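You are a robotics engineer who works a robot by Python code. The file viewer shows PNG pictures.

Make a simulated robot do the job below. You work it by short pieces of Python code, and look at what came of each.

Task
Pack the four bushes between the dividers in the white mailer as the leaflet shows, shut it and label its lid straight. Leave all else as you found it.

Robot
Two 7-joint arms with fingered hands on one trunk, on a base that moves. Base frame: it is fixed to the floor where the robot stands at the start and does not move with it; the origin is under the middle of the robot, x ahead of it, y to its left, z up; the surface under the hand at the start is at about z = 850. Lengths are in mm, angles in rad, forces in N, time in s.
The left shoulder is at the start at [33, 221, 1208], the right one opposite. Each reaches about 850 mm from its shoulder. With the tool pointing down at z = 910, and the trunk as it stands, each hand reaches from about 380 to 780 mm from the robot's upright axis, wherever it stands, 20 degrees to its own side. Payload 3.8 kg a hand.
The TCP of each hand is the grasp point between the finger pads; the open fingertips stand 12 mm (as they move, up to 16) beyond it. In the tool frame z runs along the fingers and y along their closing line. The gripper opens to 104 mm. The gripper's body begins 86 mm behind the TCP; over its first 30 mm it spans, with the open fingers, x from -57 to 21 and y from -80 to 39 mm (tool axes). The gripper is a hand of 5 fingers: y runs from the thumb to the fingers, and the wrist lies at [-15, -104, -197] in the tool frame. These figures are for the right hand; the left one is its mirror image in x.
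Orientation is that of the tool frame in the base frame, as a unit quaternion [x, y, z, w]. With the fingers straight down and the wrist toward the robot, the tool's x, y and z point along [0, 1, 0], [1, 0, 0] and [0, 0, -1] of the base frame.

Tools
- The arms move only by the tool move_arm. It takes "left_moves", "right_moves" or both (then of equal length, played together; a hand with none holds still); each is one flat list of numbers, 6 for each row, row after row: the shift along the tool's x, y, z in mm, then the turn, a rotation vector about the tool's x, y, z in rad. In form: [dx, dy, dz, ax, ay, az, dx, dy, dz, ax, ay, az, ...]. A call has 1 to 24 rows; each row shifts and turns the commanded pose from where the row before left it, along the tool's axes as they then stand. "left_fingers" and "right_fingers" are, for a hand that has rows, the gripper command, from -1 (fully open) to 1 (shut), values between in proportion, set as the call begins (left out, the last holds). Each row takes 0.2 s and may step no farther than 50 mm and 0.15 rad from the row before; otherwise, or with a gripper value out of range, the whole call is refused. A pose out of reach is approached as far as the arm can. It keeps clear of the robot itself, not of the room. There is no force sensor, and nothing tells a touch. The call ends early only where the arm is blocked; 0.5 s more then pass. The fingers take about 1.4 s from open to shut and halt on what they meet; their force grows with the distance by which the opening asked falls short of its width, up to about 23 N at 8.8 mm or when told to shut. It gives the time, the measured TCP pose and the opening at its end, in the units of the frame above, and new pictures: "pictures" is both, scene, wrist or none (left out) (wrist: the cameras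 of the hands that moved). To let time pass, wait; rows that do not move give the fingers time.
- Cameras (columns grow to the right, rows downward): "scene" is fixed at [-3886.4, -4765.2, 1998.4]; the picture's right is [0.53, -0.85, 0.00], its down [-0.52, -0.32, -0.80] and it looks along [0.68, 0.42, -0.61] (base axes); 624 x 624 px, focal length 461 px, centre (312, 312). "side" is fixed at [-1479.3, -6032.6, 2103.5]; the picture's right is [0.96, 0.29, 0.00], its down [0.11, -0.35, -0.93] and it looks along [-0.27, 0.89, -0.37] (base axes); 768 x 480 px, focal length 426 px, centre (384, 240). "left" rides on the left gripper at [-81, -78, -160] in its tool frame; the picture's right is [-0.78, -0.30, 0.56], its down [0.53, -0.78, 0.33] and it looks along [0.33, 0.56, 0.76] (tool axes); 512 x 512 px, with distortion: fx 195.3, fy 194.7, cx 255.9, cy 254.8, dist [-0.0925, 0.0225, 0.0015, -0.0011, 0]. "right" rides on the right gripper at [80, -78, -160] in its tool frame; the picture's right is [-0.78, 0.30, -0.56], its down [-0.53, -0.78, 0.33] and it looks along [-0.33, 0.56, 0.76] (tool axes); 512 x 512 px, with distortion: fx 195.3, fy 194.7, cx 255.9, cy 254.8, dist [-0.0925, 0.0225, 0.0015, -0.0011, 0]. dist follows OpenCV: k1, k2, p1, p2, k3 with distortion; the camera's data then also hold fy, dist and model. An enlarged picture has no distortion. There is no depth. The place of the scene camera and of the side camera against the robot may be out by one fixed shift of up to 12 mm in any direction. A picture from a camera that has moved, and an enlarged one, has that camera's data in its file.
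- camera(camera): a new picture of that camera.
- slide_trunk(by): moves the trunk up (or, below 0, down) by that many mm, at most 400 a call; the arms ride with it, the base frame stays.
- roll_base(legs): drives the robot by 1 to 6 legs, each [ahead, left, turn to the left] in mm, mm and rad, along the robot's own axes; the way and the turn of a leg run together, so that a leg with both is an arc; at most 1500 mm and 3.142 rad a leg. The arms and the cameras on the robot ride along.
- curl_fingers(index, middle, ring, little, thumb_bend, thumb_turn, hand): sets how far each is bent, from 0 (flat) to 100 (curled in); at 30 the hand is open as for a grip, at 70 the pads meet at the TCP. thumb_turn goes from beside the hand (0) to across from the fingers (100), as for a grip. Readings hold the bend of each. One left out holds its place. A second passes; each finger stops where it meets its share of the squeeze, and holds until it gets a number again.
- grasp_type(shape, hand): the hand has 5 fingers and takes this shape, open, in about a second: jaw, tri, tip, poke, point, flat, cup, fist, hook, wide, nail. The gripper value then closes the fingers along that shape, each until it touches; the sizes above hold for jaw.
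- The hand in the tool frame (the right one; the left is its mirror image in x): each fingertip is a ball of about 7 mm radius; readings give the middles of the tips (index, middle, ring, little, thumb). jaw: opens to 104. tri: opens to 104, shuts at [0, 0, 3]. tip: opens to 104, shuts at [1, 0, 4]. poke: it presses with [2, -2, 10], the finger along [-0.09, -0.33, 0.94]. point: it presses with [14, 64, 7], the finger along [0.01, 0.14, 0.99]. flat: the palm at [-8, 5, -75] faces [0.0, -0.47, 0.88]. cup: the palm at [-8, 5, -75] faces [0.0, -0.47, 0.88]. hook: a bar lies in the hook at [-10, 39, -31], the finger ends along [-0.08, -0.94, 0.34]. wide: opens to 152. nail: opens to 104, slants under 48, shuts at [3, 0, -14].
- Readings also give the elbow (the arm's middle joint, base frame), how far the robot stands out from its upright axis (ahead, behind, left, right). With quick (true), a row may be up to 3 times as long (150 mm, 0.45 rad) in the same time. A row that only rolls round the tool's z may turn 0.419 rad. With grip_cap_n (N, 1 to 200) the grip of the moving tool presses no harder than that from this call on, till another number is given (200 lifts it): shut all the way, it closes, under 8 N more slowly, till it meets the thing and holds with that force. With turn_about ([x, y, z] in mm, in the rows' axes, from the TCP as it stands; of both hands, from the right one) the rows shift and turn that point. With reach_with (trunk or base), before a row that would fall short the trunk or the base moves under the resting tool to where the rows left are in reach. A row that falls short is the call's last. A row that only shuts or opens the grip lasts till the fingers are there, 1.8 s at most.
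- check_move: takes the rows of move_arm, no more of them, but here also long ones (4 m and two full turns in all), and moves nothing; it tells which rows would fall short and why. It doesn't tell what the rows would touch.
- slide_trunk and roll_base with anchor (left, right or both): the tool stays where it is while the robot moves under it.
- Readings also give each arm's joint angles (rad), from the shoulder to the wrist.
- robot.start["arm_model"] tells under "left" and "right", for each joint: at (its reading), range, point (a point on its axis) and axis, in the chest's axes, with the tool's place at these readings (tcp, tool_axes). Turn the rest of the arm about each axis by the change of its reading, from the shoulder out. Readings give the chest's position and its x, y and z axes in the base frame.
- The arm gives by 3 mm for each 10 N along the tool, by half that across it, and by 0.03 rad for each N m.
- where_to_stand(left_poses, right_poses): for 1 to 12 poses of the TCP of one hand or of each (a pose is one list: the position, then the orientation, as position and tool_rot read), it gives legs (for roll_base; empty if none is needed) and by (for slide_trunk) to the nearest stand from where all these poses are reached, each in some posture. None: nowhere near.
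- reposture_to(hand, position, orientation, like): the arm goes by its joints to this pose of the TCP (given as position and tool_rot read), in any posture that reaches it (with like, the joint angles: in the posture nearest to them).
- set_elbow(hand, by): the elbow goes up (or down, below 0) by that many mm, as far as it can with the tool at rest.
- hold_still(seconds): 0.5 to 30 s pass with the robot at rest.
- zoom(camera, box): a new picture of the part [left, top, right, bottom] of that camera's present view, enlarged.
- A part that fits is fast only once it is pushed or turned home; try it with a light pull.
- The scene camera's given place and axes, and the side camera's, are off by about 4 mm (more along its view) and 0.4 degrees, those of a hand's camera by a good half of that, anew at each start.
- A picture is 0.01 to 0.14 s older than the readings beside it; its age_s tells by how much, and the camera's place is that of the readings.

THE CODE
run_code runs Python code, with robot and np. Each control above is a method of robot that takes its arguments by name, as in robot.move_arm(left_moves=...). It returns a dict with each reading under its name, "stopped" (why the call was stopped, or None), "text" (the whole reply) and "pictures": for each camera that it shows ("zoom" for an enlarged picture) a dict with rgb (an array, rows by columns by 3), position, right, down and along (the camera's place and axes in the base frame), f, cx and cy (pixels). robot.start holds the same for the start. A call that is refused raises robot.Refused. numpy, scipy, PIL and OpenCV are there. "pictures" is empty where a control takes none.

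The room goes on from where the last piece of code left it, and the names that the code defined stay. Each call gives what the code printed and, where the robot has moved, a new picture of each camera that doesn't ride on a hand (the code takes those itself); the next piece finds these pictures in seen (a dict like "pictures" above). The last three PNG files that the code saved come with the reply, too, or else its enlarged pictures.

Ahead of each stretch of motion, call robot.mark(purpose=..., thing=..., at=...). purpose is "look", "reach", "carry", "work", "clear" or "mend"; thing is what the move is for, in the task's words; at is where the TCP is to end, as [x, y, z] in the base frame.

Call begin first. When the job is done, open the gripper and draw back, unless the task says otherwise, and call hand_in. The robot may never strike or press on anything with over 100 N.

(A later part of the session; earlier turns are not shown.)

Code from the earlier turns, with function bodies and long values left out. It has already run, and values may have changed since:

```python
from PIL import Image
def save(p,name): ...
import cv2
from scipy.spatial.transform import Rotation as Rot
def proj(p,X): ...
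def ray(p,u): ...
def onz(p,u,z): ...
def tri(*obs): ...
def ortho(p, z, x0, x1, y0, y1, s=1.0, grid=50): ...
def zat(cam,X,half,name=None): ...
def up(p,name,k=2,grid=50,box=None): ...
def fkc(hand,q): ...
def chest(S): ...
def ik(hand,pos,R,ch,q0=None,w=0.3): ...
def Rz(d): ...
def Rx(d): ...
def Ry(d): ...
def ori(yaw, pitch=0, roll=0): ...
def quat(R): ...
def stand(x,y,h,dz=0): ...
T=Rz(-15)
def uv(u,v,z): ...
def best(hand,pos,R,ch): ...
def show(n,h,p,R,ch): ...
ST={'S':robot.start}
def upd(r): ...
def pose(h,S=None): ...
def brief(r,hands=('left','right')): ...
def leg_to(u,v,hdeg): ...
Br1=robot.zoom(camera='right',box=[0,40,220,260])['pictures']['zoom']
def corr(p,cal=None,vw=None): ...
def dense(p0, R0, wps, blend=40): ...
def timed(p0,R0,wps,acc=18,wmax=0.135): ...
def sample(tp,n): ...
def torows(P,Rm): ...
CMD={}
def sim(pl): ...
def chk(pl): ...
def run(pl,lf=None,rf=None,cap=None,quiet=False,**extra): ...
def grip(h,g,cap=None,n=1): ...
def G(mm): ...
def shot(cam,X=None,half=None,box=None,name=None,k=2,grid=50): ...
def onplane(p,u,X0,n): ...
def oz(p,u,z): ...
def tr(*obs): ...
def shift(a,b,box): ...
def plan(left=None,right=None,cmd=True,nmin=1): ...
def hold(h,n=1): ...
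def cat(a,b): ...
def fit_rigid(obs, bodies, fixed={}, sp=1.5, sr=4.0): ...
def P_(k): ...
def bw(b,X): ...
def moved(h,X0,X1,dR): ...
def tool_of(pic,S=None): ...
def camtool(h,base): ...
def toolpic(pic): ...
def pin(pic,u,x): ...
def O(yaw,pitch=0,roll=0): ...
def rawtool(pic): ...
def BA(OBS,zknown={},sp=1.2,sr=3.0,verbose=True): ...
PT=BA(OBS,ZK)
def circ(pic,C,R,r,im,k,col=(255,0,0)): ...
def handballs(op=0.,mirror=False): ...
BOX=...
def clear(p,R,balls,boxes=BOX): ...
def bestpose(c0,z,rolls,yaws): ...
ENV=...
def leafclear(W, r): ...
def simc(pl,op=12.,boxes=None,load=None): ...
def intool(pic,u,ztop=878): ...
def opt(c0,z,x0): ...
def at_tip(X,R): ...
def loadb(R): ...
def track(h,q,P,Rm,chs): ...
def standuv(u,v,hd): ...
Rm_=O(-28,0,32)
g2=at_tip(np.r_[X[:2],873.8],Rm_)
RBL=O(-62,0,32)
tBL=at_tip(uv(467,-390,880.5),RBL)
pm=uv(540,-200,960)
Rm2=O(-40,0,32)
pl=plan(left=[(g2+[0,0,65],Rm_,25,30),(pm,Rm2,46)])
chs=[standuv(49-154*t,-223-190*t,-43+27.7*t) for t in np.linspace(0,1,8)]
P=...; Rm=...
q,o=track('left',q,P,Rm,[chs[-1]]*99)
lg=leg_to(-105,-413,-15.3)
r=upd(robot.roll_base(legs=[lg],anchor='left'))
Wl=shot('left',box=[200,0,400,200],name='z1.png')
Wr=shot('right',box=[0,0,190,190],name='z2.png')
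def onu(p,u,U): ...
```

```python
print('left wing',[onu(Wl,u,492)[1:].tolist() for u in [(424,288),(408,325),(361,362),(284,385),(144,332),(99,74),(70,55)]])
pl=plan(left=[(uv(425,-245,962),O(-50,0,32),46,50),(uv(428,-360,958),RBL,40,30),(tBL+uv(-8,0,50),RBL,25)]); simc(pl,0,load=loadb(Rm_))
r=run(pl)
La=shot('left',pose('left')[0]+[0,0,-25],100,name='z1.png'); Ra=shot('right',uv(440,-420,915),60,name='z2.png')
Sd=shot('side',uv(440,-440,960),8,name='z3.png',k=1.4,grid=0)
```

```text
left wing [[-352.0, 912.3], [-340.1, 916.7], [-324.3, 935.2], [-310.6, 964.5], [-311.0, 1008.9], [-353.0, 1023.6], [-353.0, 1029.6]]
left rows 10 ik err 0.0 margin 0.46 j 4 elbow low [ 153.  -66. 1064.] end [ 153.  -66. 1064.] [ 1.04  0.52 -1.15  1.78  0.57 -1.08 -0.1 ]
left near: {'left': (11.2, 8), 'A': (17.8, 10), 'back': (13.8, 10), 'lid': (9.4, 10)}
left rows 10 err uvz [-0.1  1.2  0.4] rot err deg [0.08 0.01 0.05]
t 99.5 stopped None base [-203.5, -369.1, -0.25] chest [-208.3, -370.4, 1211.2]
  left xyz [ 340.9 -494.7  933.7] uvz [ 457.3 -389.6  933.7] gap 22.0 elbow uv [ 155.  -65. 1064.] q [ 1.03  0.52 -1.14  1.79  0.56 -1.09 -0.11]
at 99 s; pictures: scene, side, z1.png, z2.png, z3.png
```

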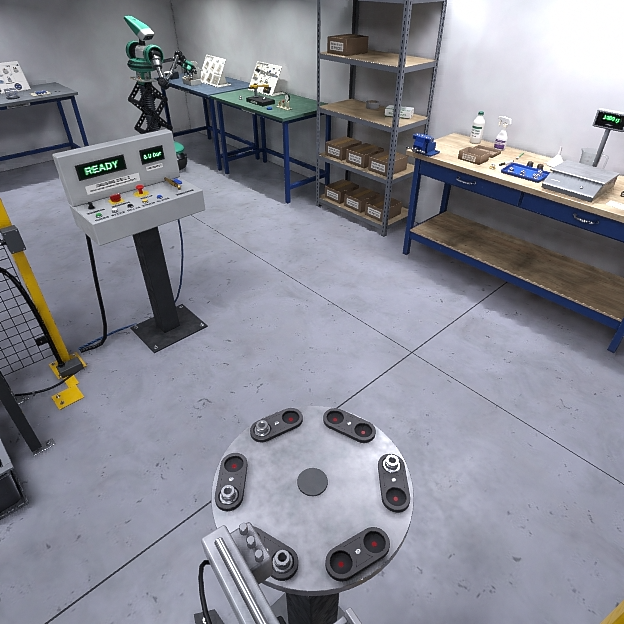

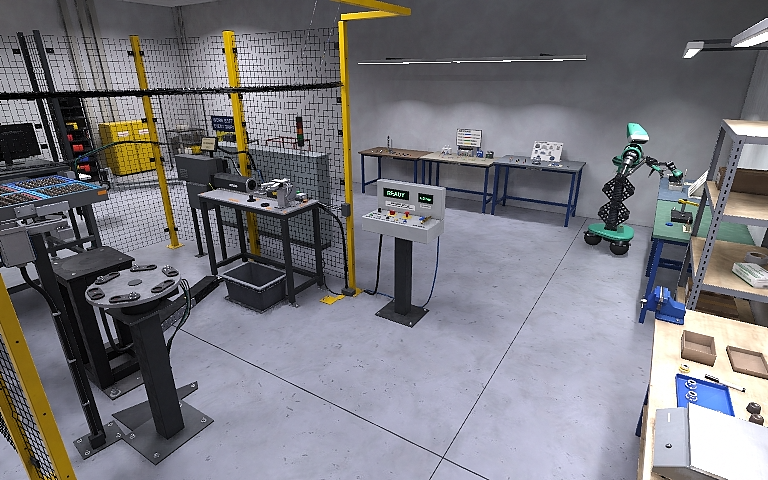

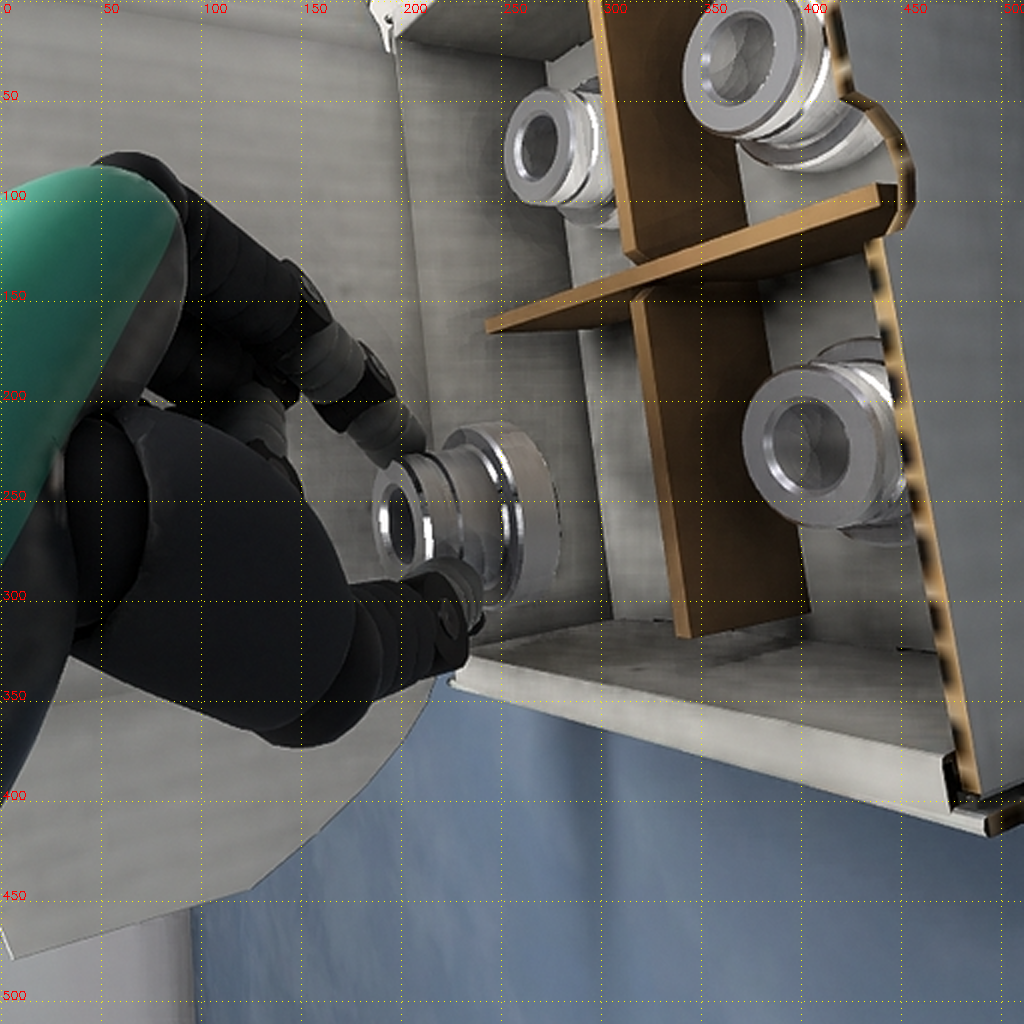

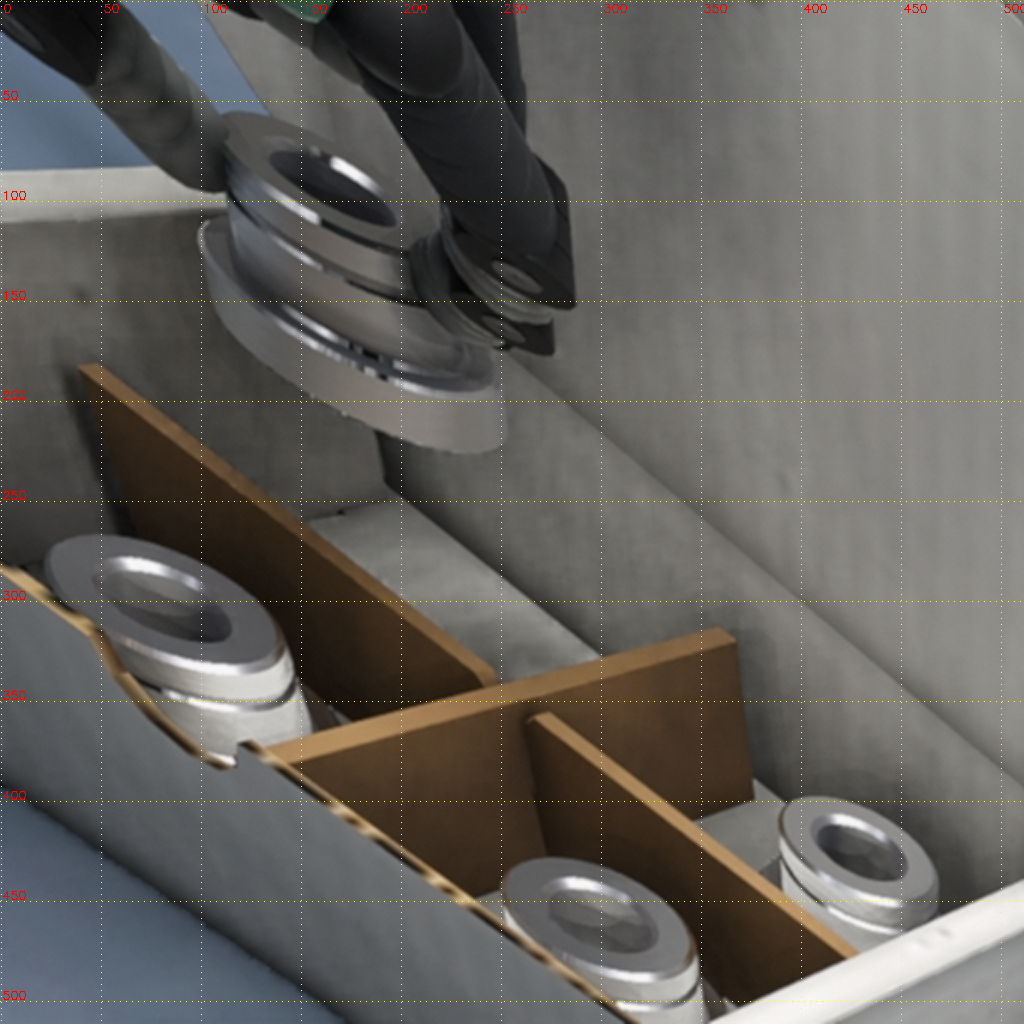

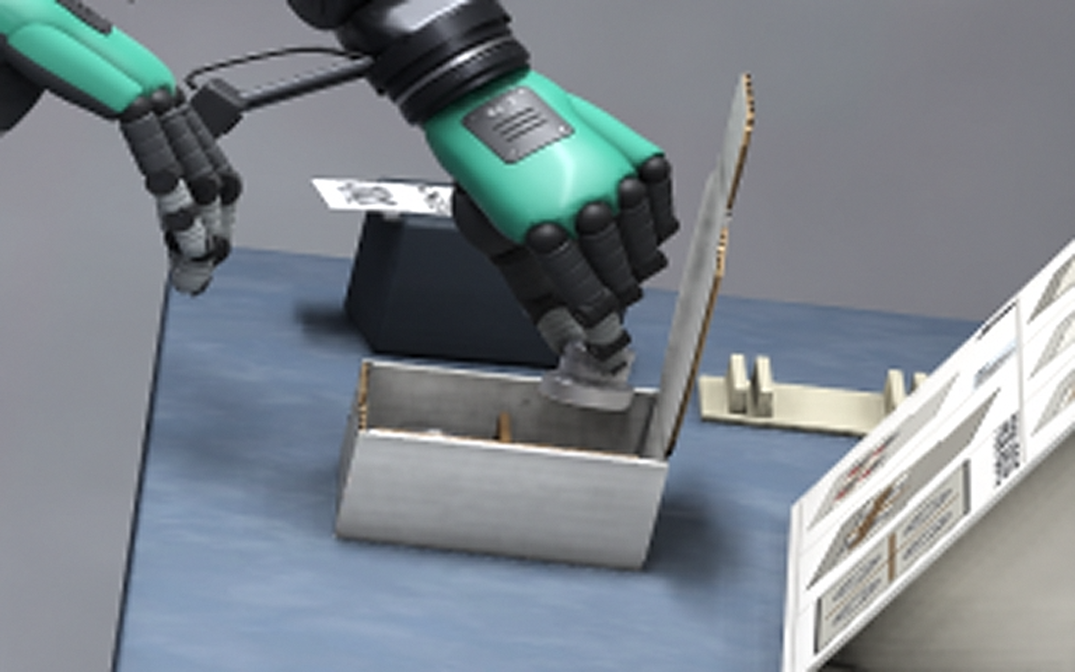

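```python
obs=[(La,(224,342),None,P_('oBL')),(La,(494,418),None,P_('oFL')),(La,(338,317),'A',(2,73.5,36)),(La,(346,319),'A',(-2,73.5,36)),(La,(405,306),'A',(-2,73.5,0)),
(La,(243,159),'B',(56,-2,36)),(La,(245,166),'B',(56,2,36)),(La,(438,91),'B',(-56,-2,36)),(La,(441,103),'B',(-56,2,36)),(La,(419,46),None,P_('notch R')+[1,0,0])]
F=fit_rigid(obs,{'A':([430.7,-432.3,853.7,0,0,0],[.7,.7,.5,.3,.5,.5]),'B':([430.6,-432.8,853.7,0,0,-.5],[.7,.7,.5,.5,.5,.5])},sp=3,sr=6)
def truetool(pic):
    q=corr(pic); t=toolpic(pic); Mw=np.array([q['right'],q['down'],q['along']]).T; Mt=np.array([t['right'],t['down'],t['along']]).T
    R=Mw@Mt.T; return q['position']-R@t['position'],R
pt,Rt=truetool(La); print((T.T@pt).round(1),(T.T@CMD['left'][0]).round(1),np.degrees(Rot.from_matrix(Rt@CMD['left'][1].T).as_rotvec()).round(2))
```

```text
res [0.8 0.5 0.5 0.5 1.  0.3 0.6 0.3 0.3 1.2]
{'l[174, -454, 1027]': array([-0.9,  0.7,  1. , -1.8, -0.5, -2.5])}
A [ 430.9 -432.3  853.7    0.    -0.1   -0.1]
B [ 430.6 -432.3  853.6   -0.1    0.1   -0.5]
[ 459.8 -390.2  933.5] [ 457.5 -390.8  933.3] [0.21 0.17 0.09]
at 99 s; pictures: none, as the robot has not moved
```

```python
CMD['left']=(CMD['left'][0]+uv(1.8,0.6,0.2),CMD['left'][1])
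tBL2=tBL+uv(-0.3,0,-0.3)
run(plan(left=[(tBL2+[0,0,25],RBL,12,10),(tBL2,RBL,8)]),quiet=True)
robot.mark(purpose='clear',thing='fourth bush',at=(tBL+[0,0,60]).tolist())
grip('left',G(35))
La=shot('left',pose('left')[0]+[0,0,-10],100,name='z1.png',grid=0,k=1.5); Ra=shot('right',uv(440,-420,905),60,name='z2.png',grid=0,k=1.5)
```

```text
left rows 6 err uvz [-1.8 -0.1 -0.4] rot err deg [0.08 0.01 0.05]
left gap 33.5 bend [56.0, 94.0, 97.0, 97.0, 57.0, 100.0] tips [[0.1, 24.7, 4.3], [8.8, -3.7, -48.4], [24.9, -6.9, -57.5], [37.2, -7.5, -64.0], [0.0, -25.7, 3.7]] None uvz [ 463.5 -390.6  882.8]
at 103 s; pictures: scene, side, z1.png, z2.png
```

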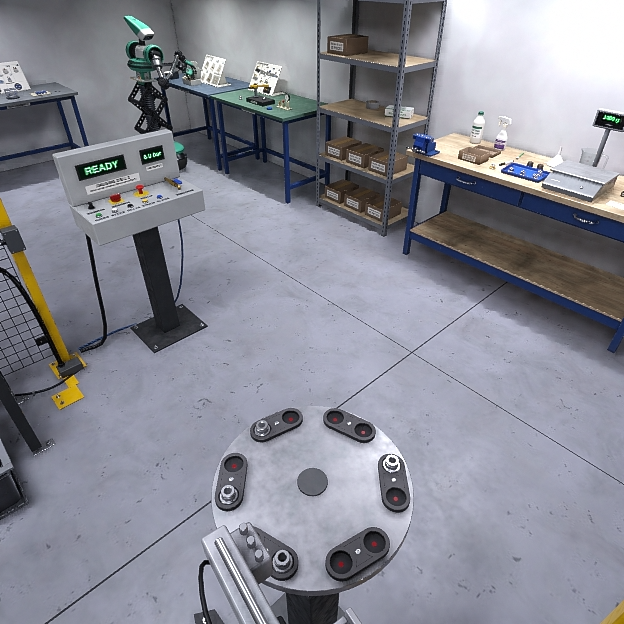

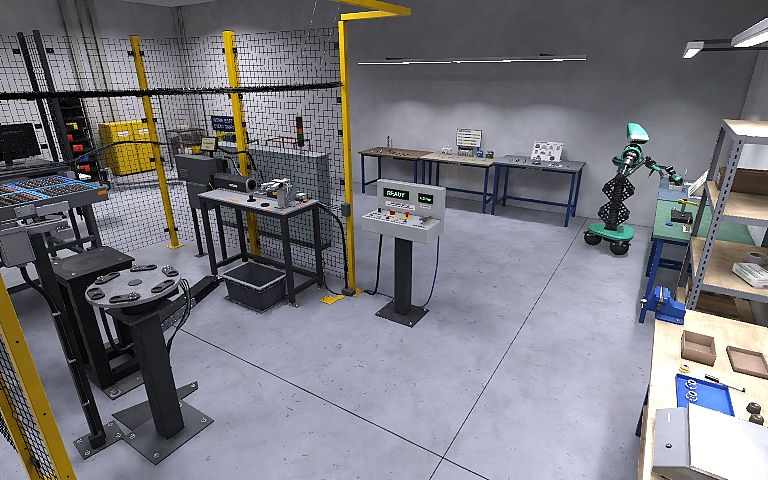

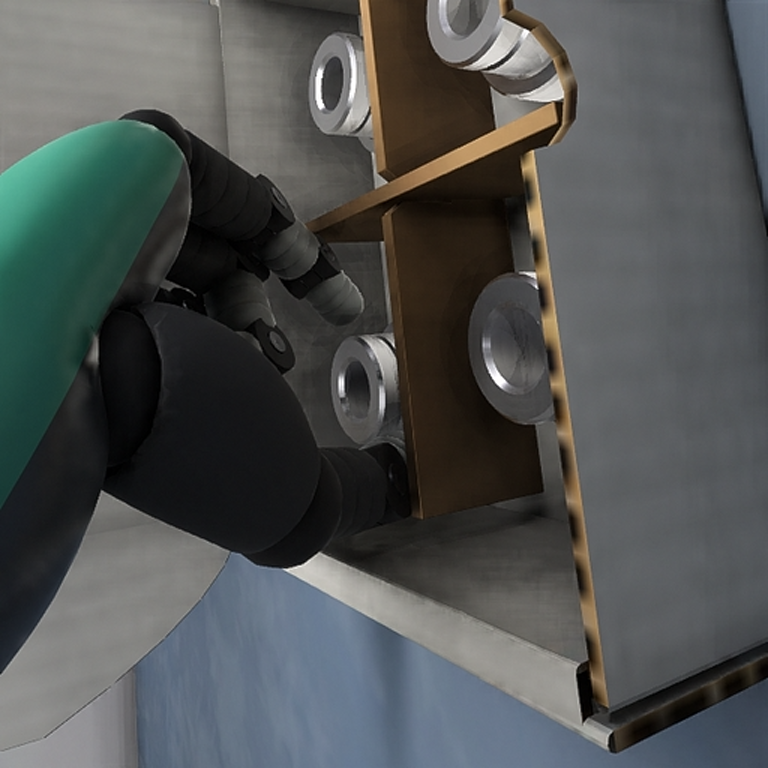

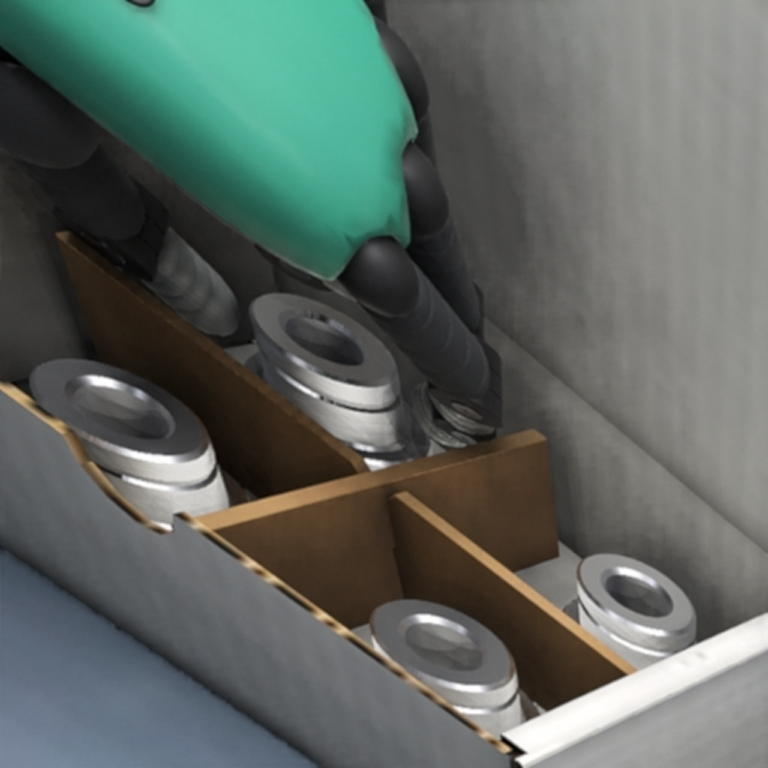

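```python
robot.mark(purpose='reach',thing='right wing of the lid',at=uv(505,-540,950).tolist())
r=upd(robot.grasp_type(shape='poke',hand='right')); print(r['right_fingertips'],r['right_bend'])
Rh=shot('right',box=[150,170,380,400],name='z1.png'); Sd=shot('side',pose('right')[0]+[0,0,50],7,name='z2.png',k=1.3,grid=0); Sc=shot('scene',pose('right')[0]+[0,0,50],9,name='z3.png',k=1.3,grid=0)
```

```text
[[2.9, 2.6, 4.0], [-9.0, -2.7, -45.2], [-25.5, -7.3, -49.2], [-38.3, -9.4, -56.8], [11.8, 0.9, -38.1]] [70.0, 92.0, 91.0, 93.0, 100.0, 94.0]
at 104 s; pictures: scene, side, z1.png, z2.png, z3.png
```

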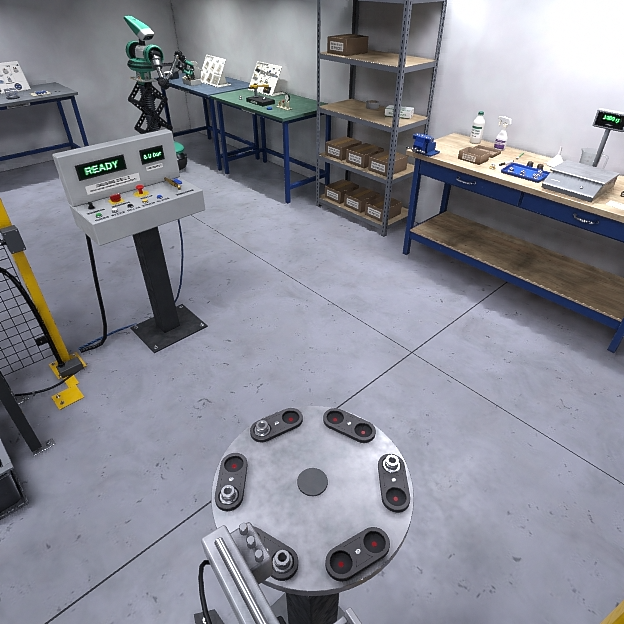

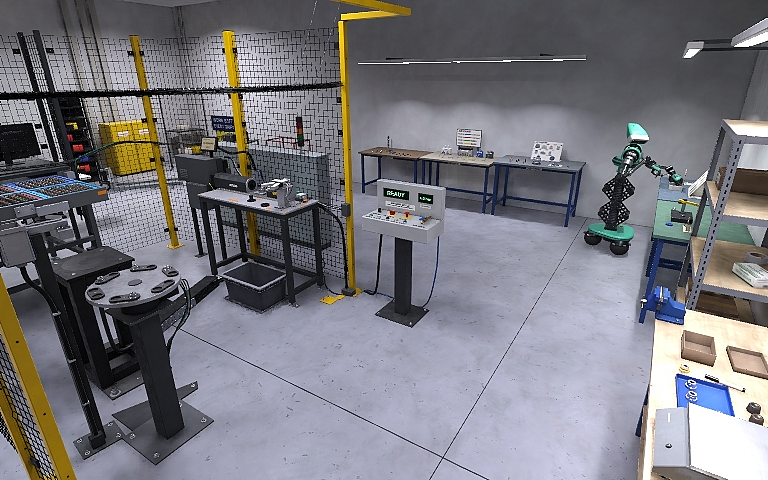

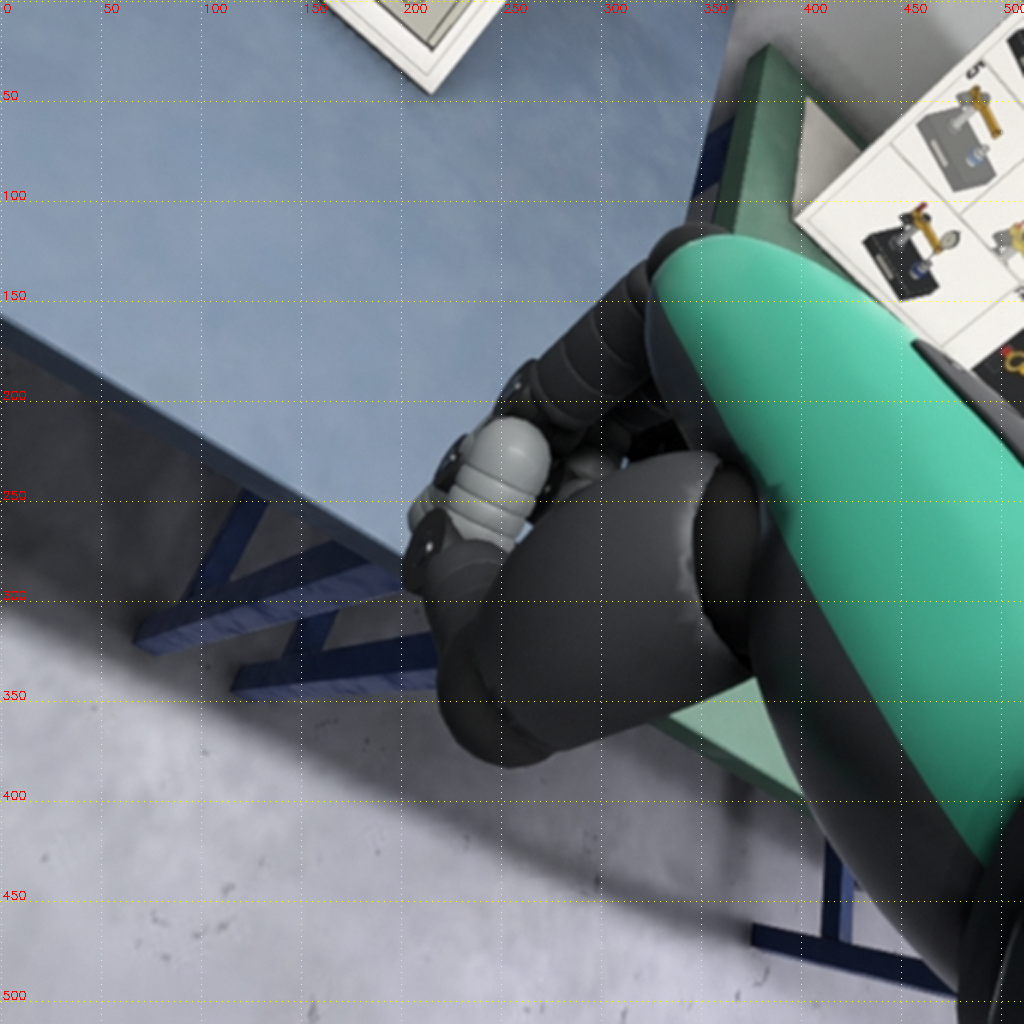

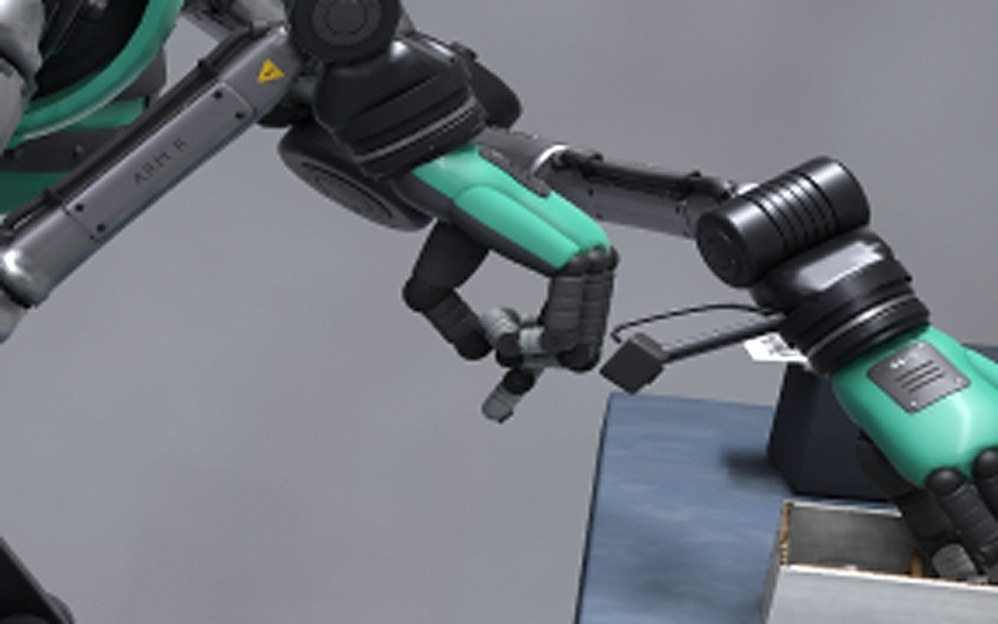

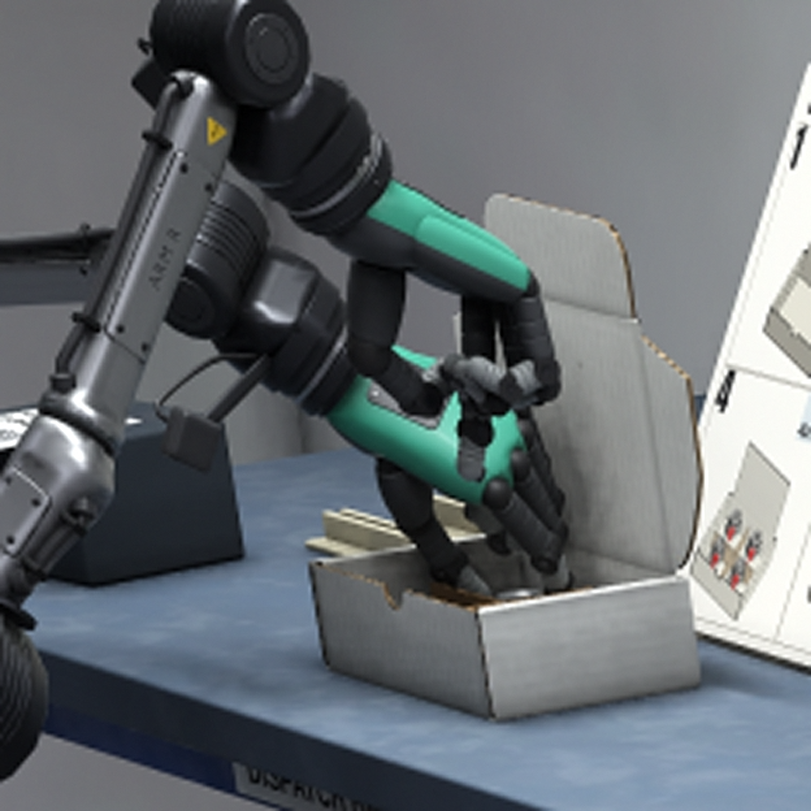

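```python
def chainballs(ch,mirror):
    out=[]
    for c in ch:
        for (a,ra),(b,rb) in zip(c[:-1],c[1:]):
            for t in np.linspace(0,1,5): out.append(np.r_[np.array(a)*(1-t)+np.array(b)*t,ra*(1-t)+rb*t])
    out=np.array(out)
    if mirror: out[:,0]*=-1
    return out
BODY=[[((15,10,-90),22),((15,-45,-125),28),((15,-71,-153),42),((15,-104,-197),45)],[((42,10,-92),16),((36,-40,-122),18)],[((-81,-78,-160),22),((-40,-85,-170),12)]]
CURL=[[((9,-3,-45),7.5),((9,3,-27),8.5),((10,31,-24),10),((11,36,-70),11)],[((25,-7,-49),7.5),((26,0,-32),8.5),((27,27,-29),10),((29,34,-73),11)],[((38,-9,-57),7),((40,0,-41),8),((42,22,-43),9),((47,28,-78),11)]]
POKE=[[((-2.9,2.6,4),7),((-3,8,-10),8.5),((-5,16,-32),10),((-8,33,-72),11)],[((-11.8,0.9,-38),8),((-8,-14,-28),10),((-4,-43,-52),12.5),((0,-45,-100),19)]]+CURL+BODY
PK={'left':chainballs(POKE,False),'right':chainballs(POKE,True)}
FT={'left':np.array([-2.9,2.6,4.]),'right':np.array([2.9,2.6,4.])}
HU,HZ,VC=492.,907.,-432.5
def lidR(phi): return Ry(-phi)          # local x: outward normal, y: left, z: along the lid
def lidpt(phi,X): return np.array([HU,VC,HZ])+lidR(phi)@np.asarray(X,float)
WING=np.array([(0,3),(4,3),(20,15),(35,36),(45,59),(44,103),(0,119)],float)
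def polyd(P,poly):
    d=np.full(len(P),1e9); inside=np.ones(len(P),bool); sg=np.sign(np.cross(np.r_[poly[1]-poly[0],0],np.r_[poly[2]-poly[1],0])[2])
    for a,b in zip(poly,np.roll(poly,-1,0)):
        e=b-a; t=np.clip((P-a)@e/(e@e),0,1); d=np.minimum(d,np.linalg.norm(P-a-t[:,None]*e,axis=1)); inside&=sg*(e[0]*(P-a)[:,1]-e[1]*(P-a)[:,0])>=0
    return np.where(inside,0,d)
def panels(phi,tl,tr_,psi):
    R=lidR(phi); o=np.array([HU,VC,HZ]); out={'lid':(o,R[:,1],R[:,2],R[:,0],np.array([(-78,0),(78,0),(78,125),(-78,125.)]))}
    for n,s,th in(('wL',1,tl),('wR',-1,tr_)):
        a=np.radians(th); out[n]=(o+R@[0,78*s,0],R@[-np.sin(a),s*np.cos(a),0],R[:,2],R@[np.cos(a),s*np.sin(a),0],WING)
    a=np.radians(psi); out['flap']=(o+R@[0,0,125],R[:,1],R@[-np.sin(a),0,np.cos(a)],R@[np.cos(a),0,np.sin(a)],np.array([(-73,0),(73,0),(73,33),(60,45),(-60,45),(-73,33.)]))
    return out
WALLS={k:BOX[k] for k in('front','back','left','right','A','B')}
def lidclear(h,p,R,st,balls=None,skip=2):
    b=PK[h] if balls is None else balls; W=b[:,:3]@(T.T@R).T+T.T@p; out={}
    for n,(o,e1,e2,nn,poly) in panels(*st).items():
        D=W-o; d=np.hypot(polyd(np.c_[D@e1,D@e2],poly),np.maximum(np.abs(D@nn-1.5)-1.5,0))-b[:,3]
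        out[n]=round(float(d[skip:].min()),1); out[n+'_tip']=round(float(d[:skip].min()),1)
    out.update({k:round(float(v),1) for k,v in clear(T.T@p,R,b,{**WALLS,**ENV}).items()}); out['leaflet']=round(float(leafclear(W,b[:,3])),1)
    return {k:v for k,v in out.items() if v<12}
def tipat(h,X,R): return T@np.asarray(X,float)-R@FT[h]
def wingtip(s,th,d=30,h=44,off=10,phi=0):
    a=np.radians(th); return lidpt(phi,[-d*np.sin(a)+off*np.cos(a),s*(78+d*np.cos(a)+off*np.sin(a)),h])
ch=chest(ST['S'])
for name,Rf in [('y0 r50',lambda th:O(0,0,50)),('y15 r55',lambda th:O(15-th*0.3,0,55)),('y20 p-10 r60',lambda th:O(25-th*0.4,0,62))]:
    print(name)
    for th in (0,20,45,90,120):
        R=Rf(th); p=tipat('right',wingtip(-1,th),R); q,e,el=ik('right',p,R,ch,ST['S']['right_joint angles']); print(' ',th,lidclear('right',p,R,(0,0,th,0)),round(e,1),q.round(2))
for R in (O(-20,50),O(-35,45,10),O(-45,30,25)):
    p=tipat('left',(485,-420,975),R); q,e,el=ik('left',p,R,ch,ST['S']['left_joint angles']); print(lidclear('left',p,R,(0,0,120,0)),round(e,1),q.round(2),(T.T@el).round(0))
```

```text
y0 r50
  0 {'wR': -1.2, 'wR_tip': -0.0} 0.0 [ 0.51  0.28 -0.03  1.55  0.97 -1.19  0.35]
  20 {'wR': 0.8, 'wR_tip': -0.0} 0.0 [ 0.47  0.22  0.04  1.6   0.93 -1.24  0.33]
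  45 {'wR': 4.9, 'wR_tip': -0.0} 0.0 [ 0.43  0.15  0.09  1.66  0.87 -1.3   0.31]
  90 {'wR': 4.6, 'wR_tip': -0.0} 0.0 [ 0.39  0.07  0.11  1.75  0.8  -1.33  0.32]
  120 {'wR': 2.5, 'wR_tip': 0.0} 0.0 [ 0.38  0.13  0.02  1.76  0.82 -1.26  0.39]
y15 r55
  0 {'wR': 2.0, 'wR_tip': -0.0} 0.0 [ 0.68  0.22  0.05  1.23  1.17 -1.39  0.02]
  20 {'wR': 4.1, 'wR_tip': -0.0} 0.0 [ 0.56  0.23  0.06  1.41  1.12 -1.32  0.14]
  45 {'wR': 5.2, 'wR_tip': -0.0} 0.0 [ 0.43  0.21  0.07  1.61  1.02 -1.24  0.3 ]
  90 {'wR': 5.4, 'wR_tip': -0.0} 0.0 [ 0.25  0.14  0.03  1.87  0.74 -1.11  0.58]
  120 {'wR': 4.5, 'wR_tip': 0.0} 0.0 [ 0.18 -0.03  0.02  1.97  0.45 -1.08  0.69]
y20 p-10 r60
  0 {'wR': 4.3, 'wR_tip': -0.0} 0.0 [ 0.88  0.15  0.19  0.86  1.15 -1.57 -0.21]
  20 {'wR': 5.1, 'wR_tip': -0.0} 0.0 [ 0.68  0.16  0.17  1.17  1.19 -1.47 -0.03]
  45 {'wR': 5.8, 'wR_tip': 0.0} 0.0 [ 0.5   0.1   0.22  1.46  1.08 -1.38  0.13]
  90 {'wR': 5.8, 'wR_tip': -0.0} 0.0 [ 0.22  0.2   0.02  1.83  0.92 -0.99  0.56]
  120 {'wR': 5.0, 'wR_tip': -0.0} 0.0 [ 0.13  0.04 -0.    1.96  0.55 -0.92  0.76]
{'lid': -4.4, 'lid_tip': 0.0, 'wL': 11.5, 'flap': 5.0} 0.0 [ 0.44  0.36 -0.74  1.86 -0.45 -0.57  0.92] [  49. -104.  954.]
{'lid': -8.9, 'lid_tip': 0.0, 'flap': -1.9} 0.0 [ 0.5   0.41 -0.72  1.86 -0.07 -0.55  0.52] [ 63. -91. 965.]
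{'lid': -10.0, 'lid_tip': 0.0, 'flap': -7.0} 0.0 [ 0.73  0.44 -0.89  1.86  0.07 -0.86  0.34] [ 111.  -83. 1002.]
at 104 s; pictures: none, as the robot has not moved
```

```python
def simlid(pl,states,balls=None):
    sim(pl)
    for h,(P,Rm) in pl.items():
        w={}
        for i,(p,R) in enumerate(zip(P,Rm)):
            st=states(i/(len(P)-1)) if callable(states) else states
            for k,v in lidclear(h,p,R,st,None if balls is None else balls.get(h)).items():
                if v<w.get(k,(99,))[0]: w[k]=(v,i)
        print(h,'near:',w)
    if len(pl)==2:
        m=min(np.min(np.linalg.norm((PK['left'][:,:3]@Rl.T+pl_)[:,None]-(PK['right'][:,:3]@Rr.T+pr)[None],axis=2)-PK['left'][:,3][:,None]-PK['right'][:,3][None]) for pl_,Rl,pr,Rr in zip(*pl['left'],*pl['right'])); print('hand gap',round(m,1))
p0,R0_=CMD['left']; RLb=O(-10,66); RRw=lambda th:O(15-th*0.25,0,55)
pl=plan(left=[(p0+uv(-4,0,48),R0_,14,16),(tipat('left',(440,-405,965),O(-40,30,18)),O(-40,30,18),35,25),(tipat('left',(460,-420,975),RLb),RLb,30)],
        right=[(tipat('right',(420,-660,990),O(10,0,35)),O(10,0,35),46,60),(tipat('right',(505,-580,953),RRw(0)),RRw(0),40)])
simlid(pl,(0,0,0,0),{'left':handballs(4.5)})
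```

```text
left rows 15 ik err 0.0 margin 0.49 j 4 elbow low [ -17. -155.  921.] end [ -14. -155.  922.] [ 0.19  0.18 -0.68  1.8  -1.46 -0.52  1.56]
right rows 15 ik err 0.0 margin 0.03 j 4 elbow low [  60. -776.  984.] end [ 126. -721. 1003.] [ 0.72  0.31  0.04  1.15  1.26 -1.4  -0.03]
left near: {'lid': (2.7, 0), 'back': (5.8, 0), 'left': (0.6, 0), 'A': (0.2, 0), 'B': (0.1, 0), 'lid_tip': (8.7, 2)}
right near: {}
hand gap 153.7
at 104 s; pictures: none, as the robot has not moved
```

```python
for R in (O(0,58,-25),O(10,55,-30),O(20,40,-45),O(25,45,-30)):
    p=tipat('left',(485,-420,970),R); print(lidclear('left',p,R,(0,0,120,0)))
    pl=plan(left=[(p0+uv(-4,0,48),R0_,14,16),(tipat('left',(435,-405,965),O(-30,20,10)),O(-30,20,10),35,25),(tipat('left',(460,-420,970),R),R,30)]); simlid(pl,(0,0,0,0),{'left':handballs(4.5)})
```

```text
{'lid': -1.3, 'lid_tip': 0.0, 'wL': 8.5}
left rows 15 ik err 0.0 margin 0.5 j 4 elbow low [ -34. -172.  917.] end [ -34. -172.  917.] [ 0.11  0.11 -0.46  1.85 -0.69 -0.18  1.01]
left near: {'lid': (2.7, 0), 'back': (5.8, 0), 'left': (0.6, 0), 'A': (0.2, 0), 'B': (0.1, 0), 'lid_tip': (8.5, 2), 'flap': (11.6, 4)}
{'lid': -0.3, 'lid_tip': 0.0}
left rows 16 ik err 0.0 margin 0.49 j 4 elbow low [ -30. -171.  918.] end [ -30. -171.  918.] [ 0.13  0.12 -0.54  1.86 -0.97 -0.36  1.33]
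left near: {'lid': (2.7, 0), 'back': (5.8, 0), 'left': (0.6, 0), 'A': (0.2, 0), 'B': (0.1, 0), 'lid_tip': (8.7, 2), 'flap': (11.5, 4)}
{'lid': -7.1, 'lid_tip': 0.0, 'wL': 6.2}
left rows 17 ik err 0.0 margin 0.5 j 4 elbow low [ -18. -159.  921.] end [ -18. -159.  921.] [ 0.17  0.16 -0.54  1.91 -0.56 -0.5   1.27]
left near: {'lid': (2.7, 0), 'back': (5.8, 0), 'left': (0.6, 0), 'A': (0.2, 0), 'B': (0.1, 0), 'lid_tip': (8.7, 2), 'flap': (11.5, 4)}
{'lid': 0.8, 'lid_tip': 0.0}
left rows 16 ik err 0.0 margin 0.5 j 4 elbow low [  34. -148.  936.] end [  34. -148.  936.] [ 0.37  0.22 -0.85  1.87 -0.9  -1.    1.51]
left near: {'lid': (2.7, 0), 'back': (5.8, 0), 'left': (0.6, 0), 'A': (0.2, 0), 'B': (0.1, 0), 'lid_tip': (8.5, 2), 'flap': (11.6, 4)}
at 104 s; pictures: none, as the robot has not moved
```

```python
RLb=O(5,58,-27)
pl=plan(left=[(p0+uv(-4,0,48),R0_,14,16),(tipat('left',(435,-405,965),O(-30,20,10)),O(-30,20,10),35,25),(tipat('left',(460,-420,970),RLb),RLb,30)],
        right=[(tipat('right',(420,-660,990),O(10,0,35)),O(10,0,35),46,60),(tipat('right',(505,-580,953),RRw(0)),RRw(0),40)])
robot.mark(purpose='reach',thing='lid and its right wing',at=pl['right'][0][-1].tolist())
run(pl)
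r=upd(robot.grasp_type(shape='poke',hand='left')); print(r['left_fingertips'])
La=shot('left',name='z1.png',k=2,grid=0); Ra=shot('right',name='z2.png',k=2,grid=0); Sc=shot('scene',uv(450,-480,960),13,name='z3.png',k=1.4,grid=0)
```

```text
left rows 16 err uvz [-0.9  0.  -2.7] rot err deg [ 0.1   0.26 -0.43]
right rows 16 err uvz [ 1.4  0.3 -1. ] rot err deg [-0.34 -0.21  0.03]
t 108.0 stopped None base [-203.5, -369.1, -0.25] chest [-208.2, -370.2, 1211.0]
  left xyz [ 332.3 -519.6  966.3] uvz [ 455.5 -415.9  966.3] gap 33.5 elbow uv [ -27. -161.  922.] q [ 0.14  0.16 -0.54  1.84 -1.04 -0.29  1.4 ]
  right xyz [ 336.5 -695.9  951.9] uvz [ 505.1 -585.1  951.9] gap 0.5 elbow uv [ 127. -744. 1009.] q [ 0.73  0.4  -0.09  1.14  1.38 -1.33 -0.01]
[[-2.1, 3.9, 3.8], [8.4, -3.1, -44.5], [25.5, -7.1, -48.7], [38.6, -8.7, -56.7], [-12.4, 0.0, -37.6]]
at 110 s; pictures: scene, side, z1.png, z2.png, z3.png
```

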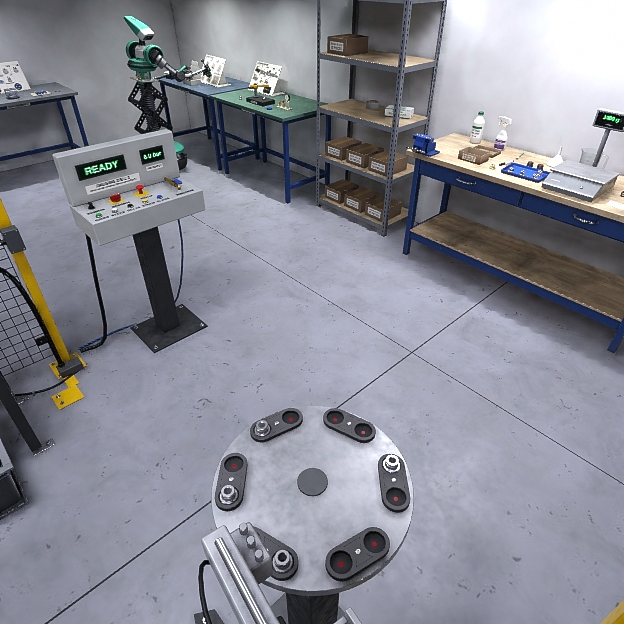

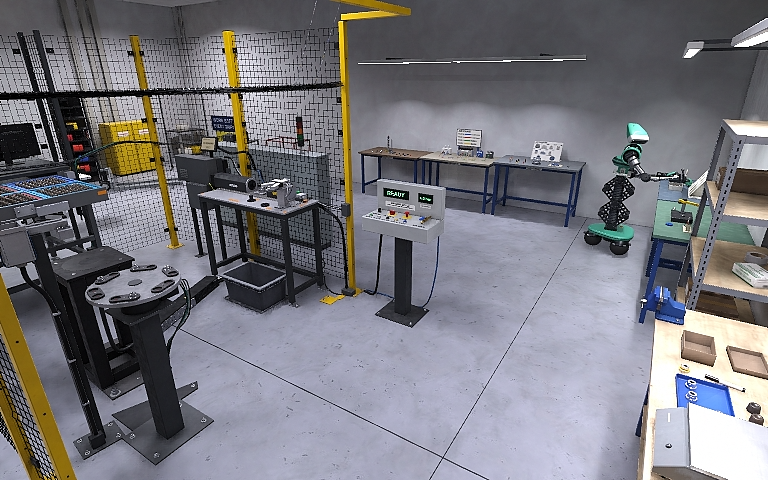

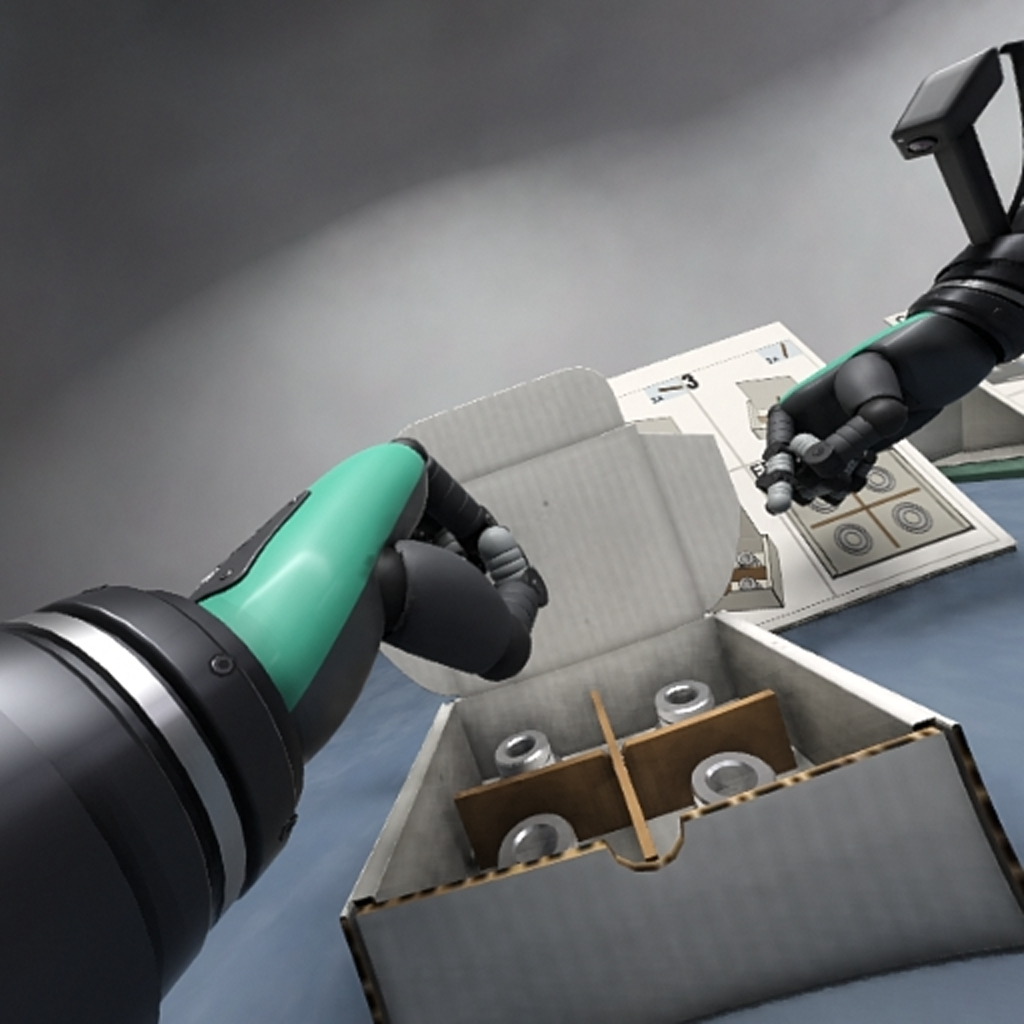

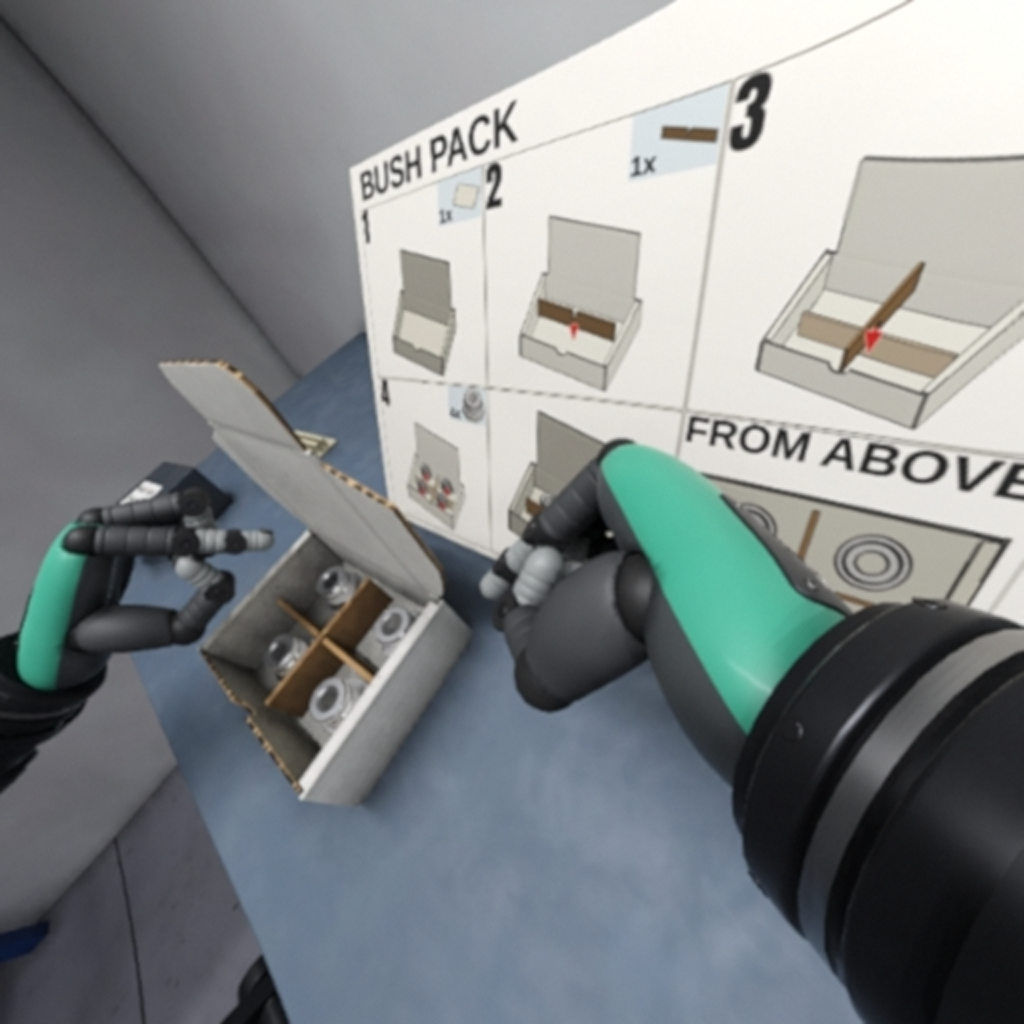

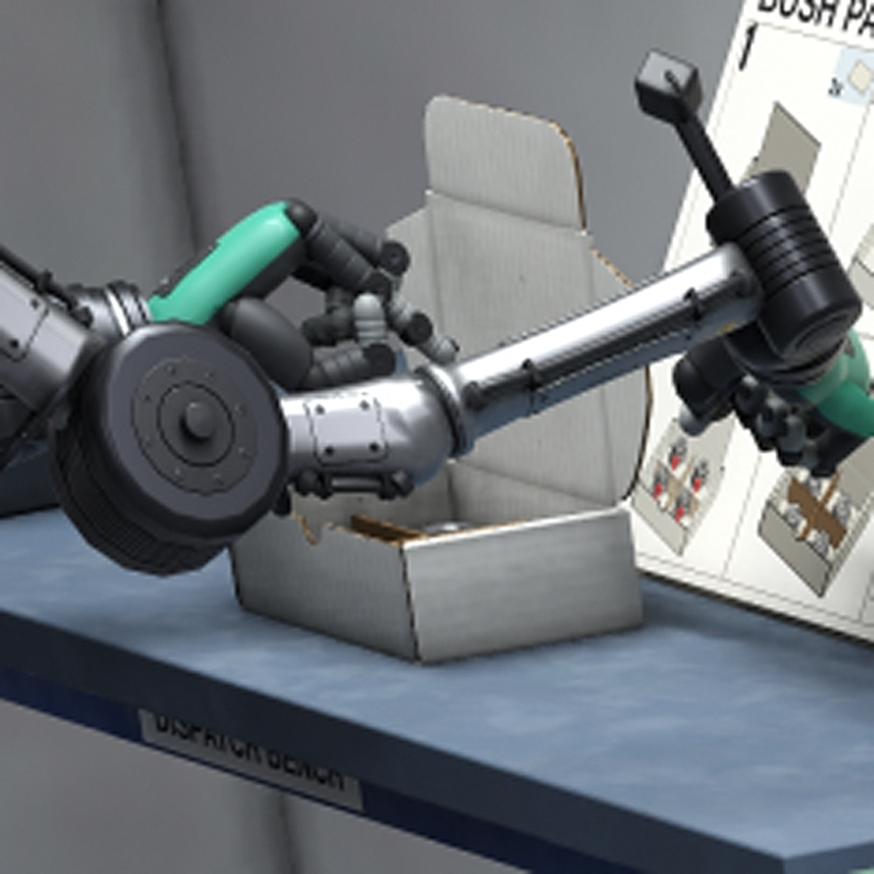

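```python
def overlay(pic,st,name,k=2,box=None,off=(0,0,0)):
    im=cv2.resize(pic['rgb'].astype(np.uint8),None,fx=k,fy=k,interpolation=cv2.INTER_CUBIC); q=corr(pic)
    def line(P,col):
        P=np.array(P,float)+off; P=np.vstack([np.linspace(a,b,8) for a,b in zip(P[:-1],P[1:])]); u=proj(q,P@T.T)
        if np.abs(u).max()<1e4: cv2.polylines(im,[((u+.5)*k).astype(np.int32)],False,col,1,cv2.LINE_AA)
    if st is not None:
        for n,(o,e1,e2,nn,poly) in panels(*st).items(): line([o+a*e1+b*e2 for a,b in np.vstack([poly,poly[:1]])],(255,0,0))
    line([P_(k_) for k_ in('oFL','oBL','oBR','oFR','oFL')],(0,255,0))
    Image.fromarray(im).save(name)
overlay(La,(0,0,0,0),'z1.png'); overlay(Ra,(0,0,0,0),'z2.png')
def wingwps(h,ths,sp=9,d=30,hh=44):
    s=1 if h=='left' else -1; out=[]
    for th in ths:
        R=RRw(th) if h=='right' else O(-15+th*0.25,0,-55); out.append((tipat(h,wingtip(s,th,d,hh),R),R,sp,4))
    return out
wR=[(tipat('right',(506,-545,951),RRw(0)),RRw(0),14,8)]+wingwps('right',range(0,106,15))
pl=plan(right=wR); n=len(pl['right'][0])-1
plL=plan(left=[(tipat('left',(484,-420,970),RLb),RLb,12)],nmin=3); print(n,len(plL['left'][0]))
def pad(pl,h,n,front=0):
    P,Rm=pl[h]; k=n+1-len(P)-front
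    return np.vstack([P[:1]]*front+[P]+[P[-1:]]*k),np.concatenate([Rm[:1]]*front+[Rm]+[Rm[-1:]]*k)
pl['left']=pad(plL,'left',n); sim(pl)
```

```text
11 4
right rows 11 ik err 0.0 margin 0.64 j 4 elbow low [  16. -710.  936.] end [  16. -710.  936.] [ 0.26  0.28 -0.08  1.87  0.79 -1.01  0.69]
left rows 11 ik err 0.0 margin 0.53 j 2 elbow low [ -22. -162.  920.] end [  -7. -166.  922.] [ 0.2   0.13 -0.53  1.77 -1.04 -0.27  1.41]
at 110 s; pictures: z1.png, z2.png
```

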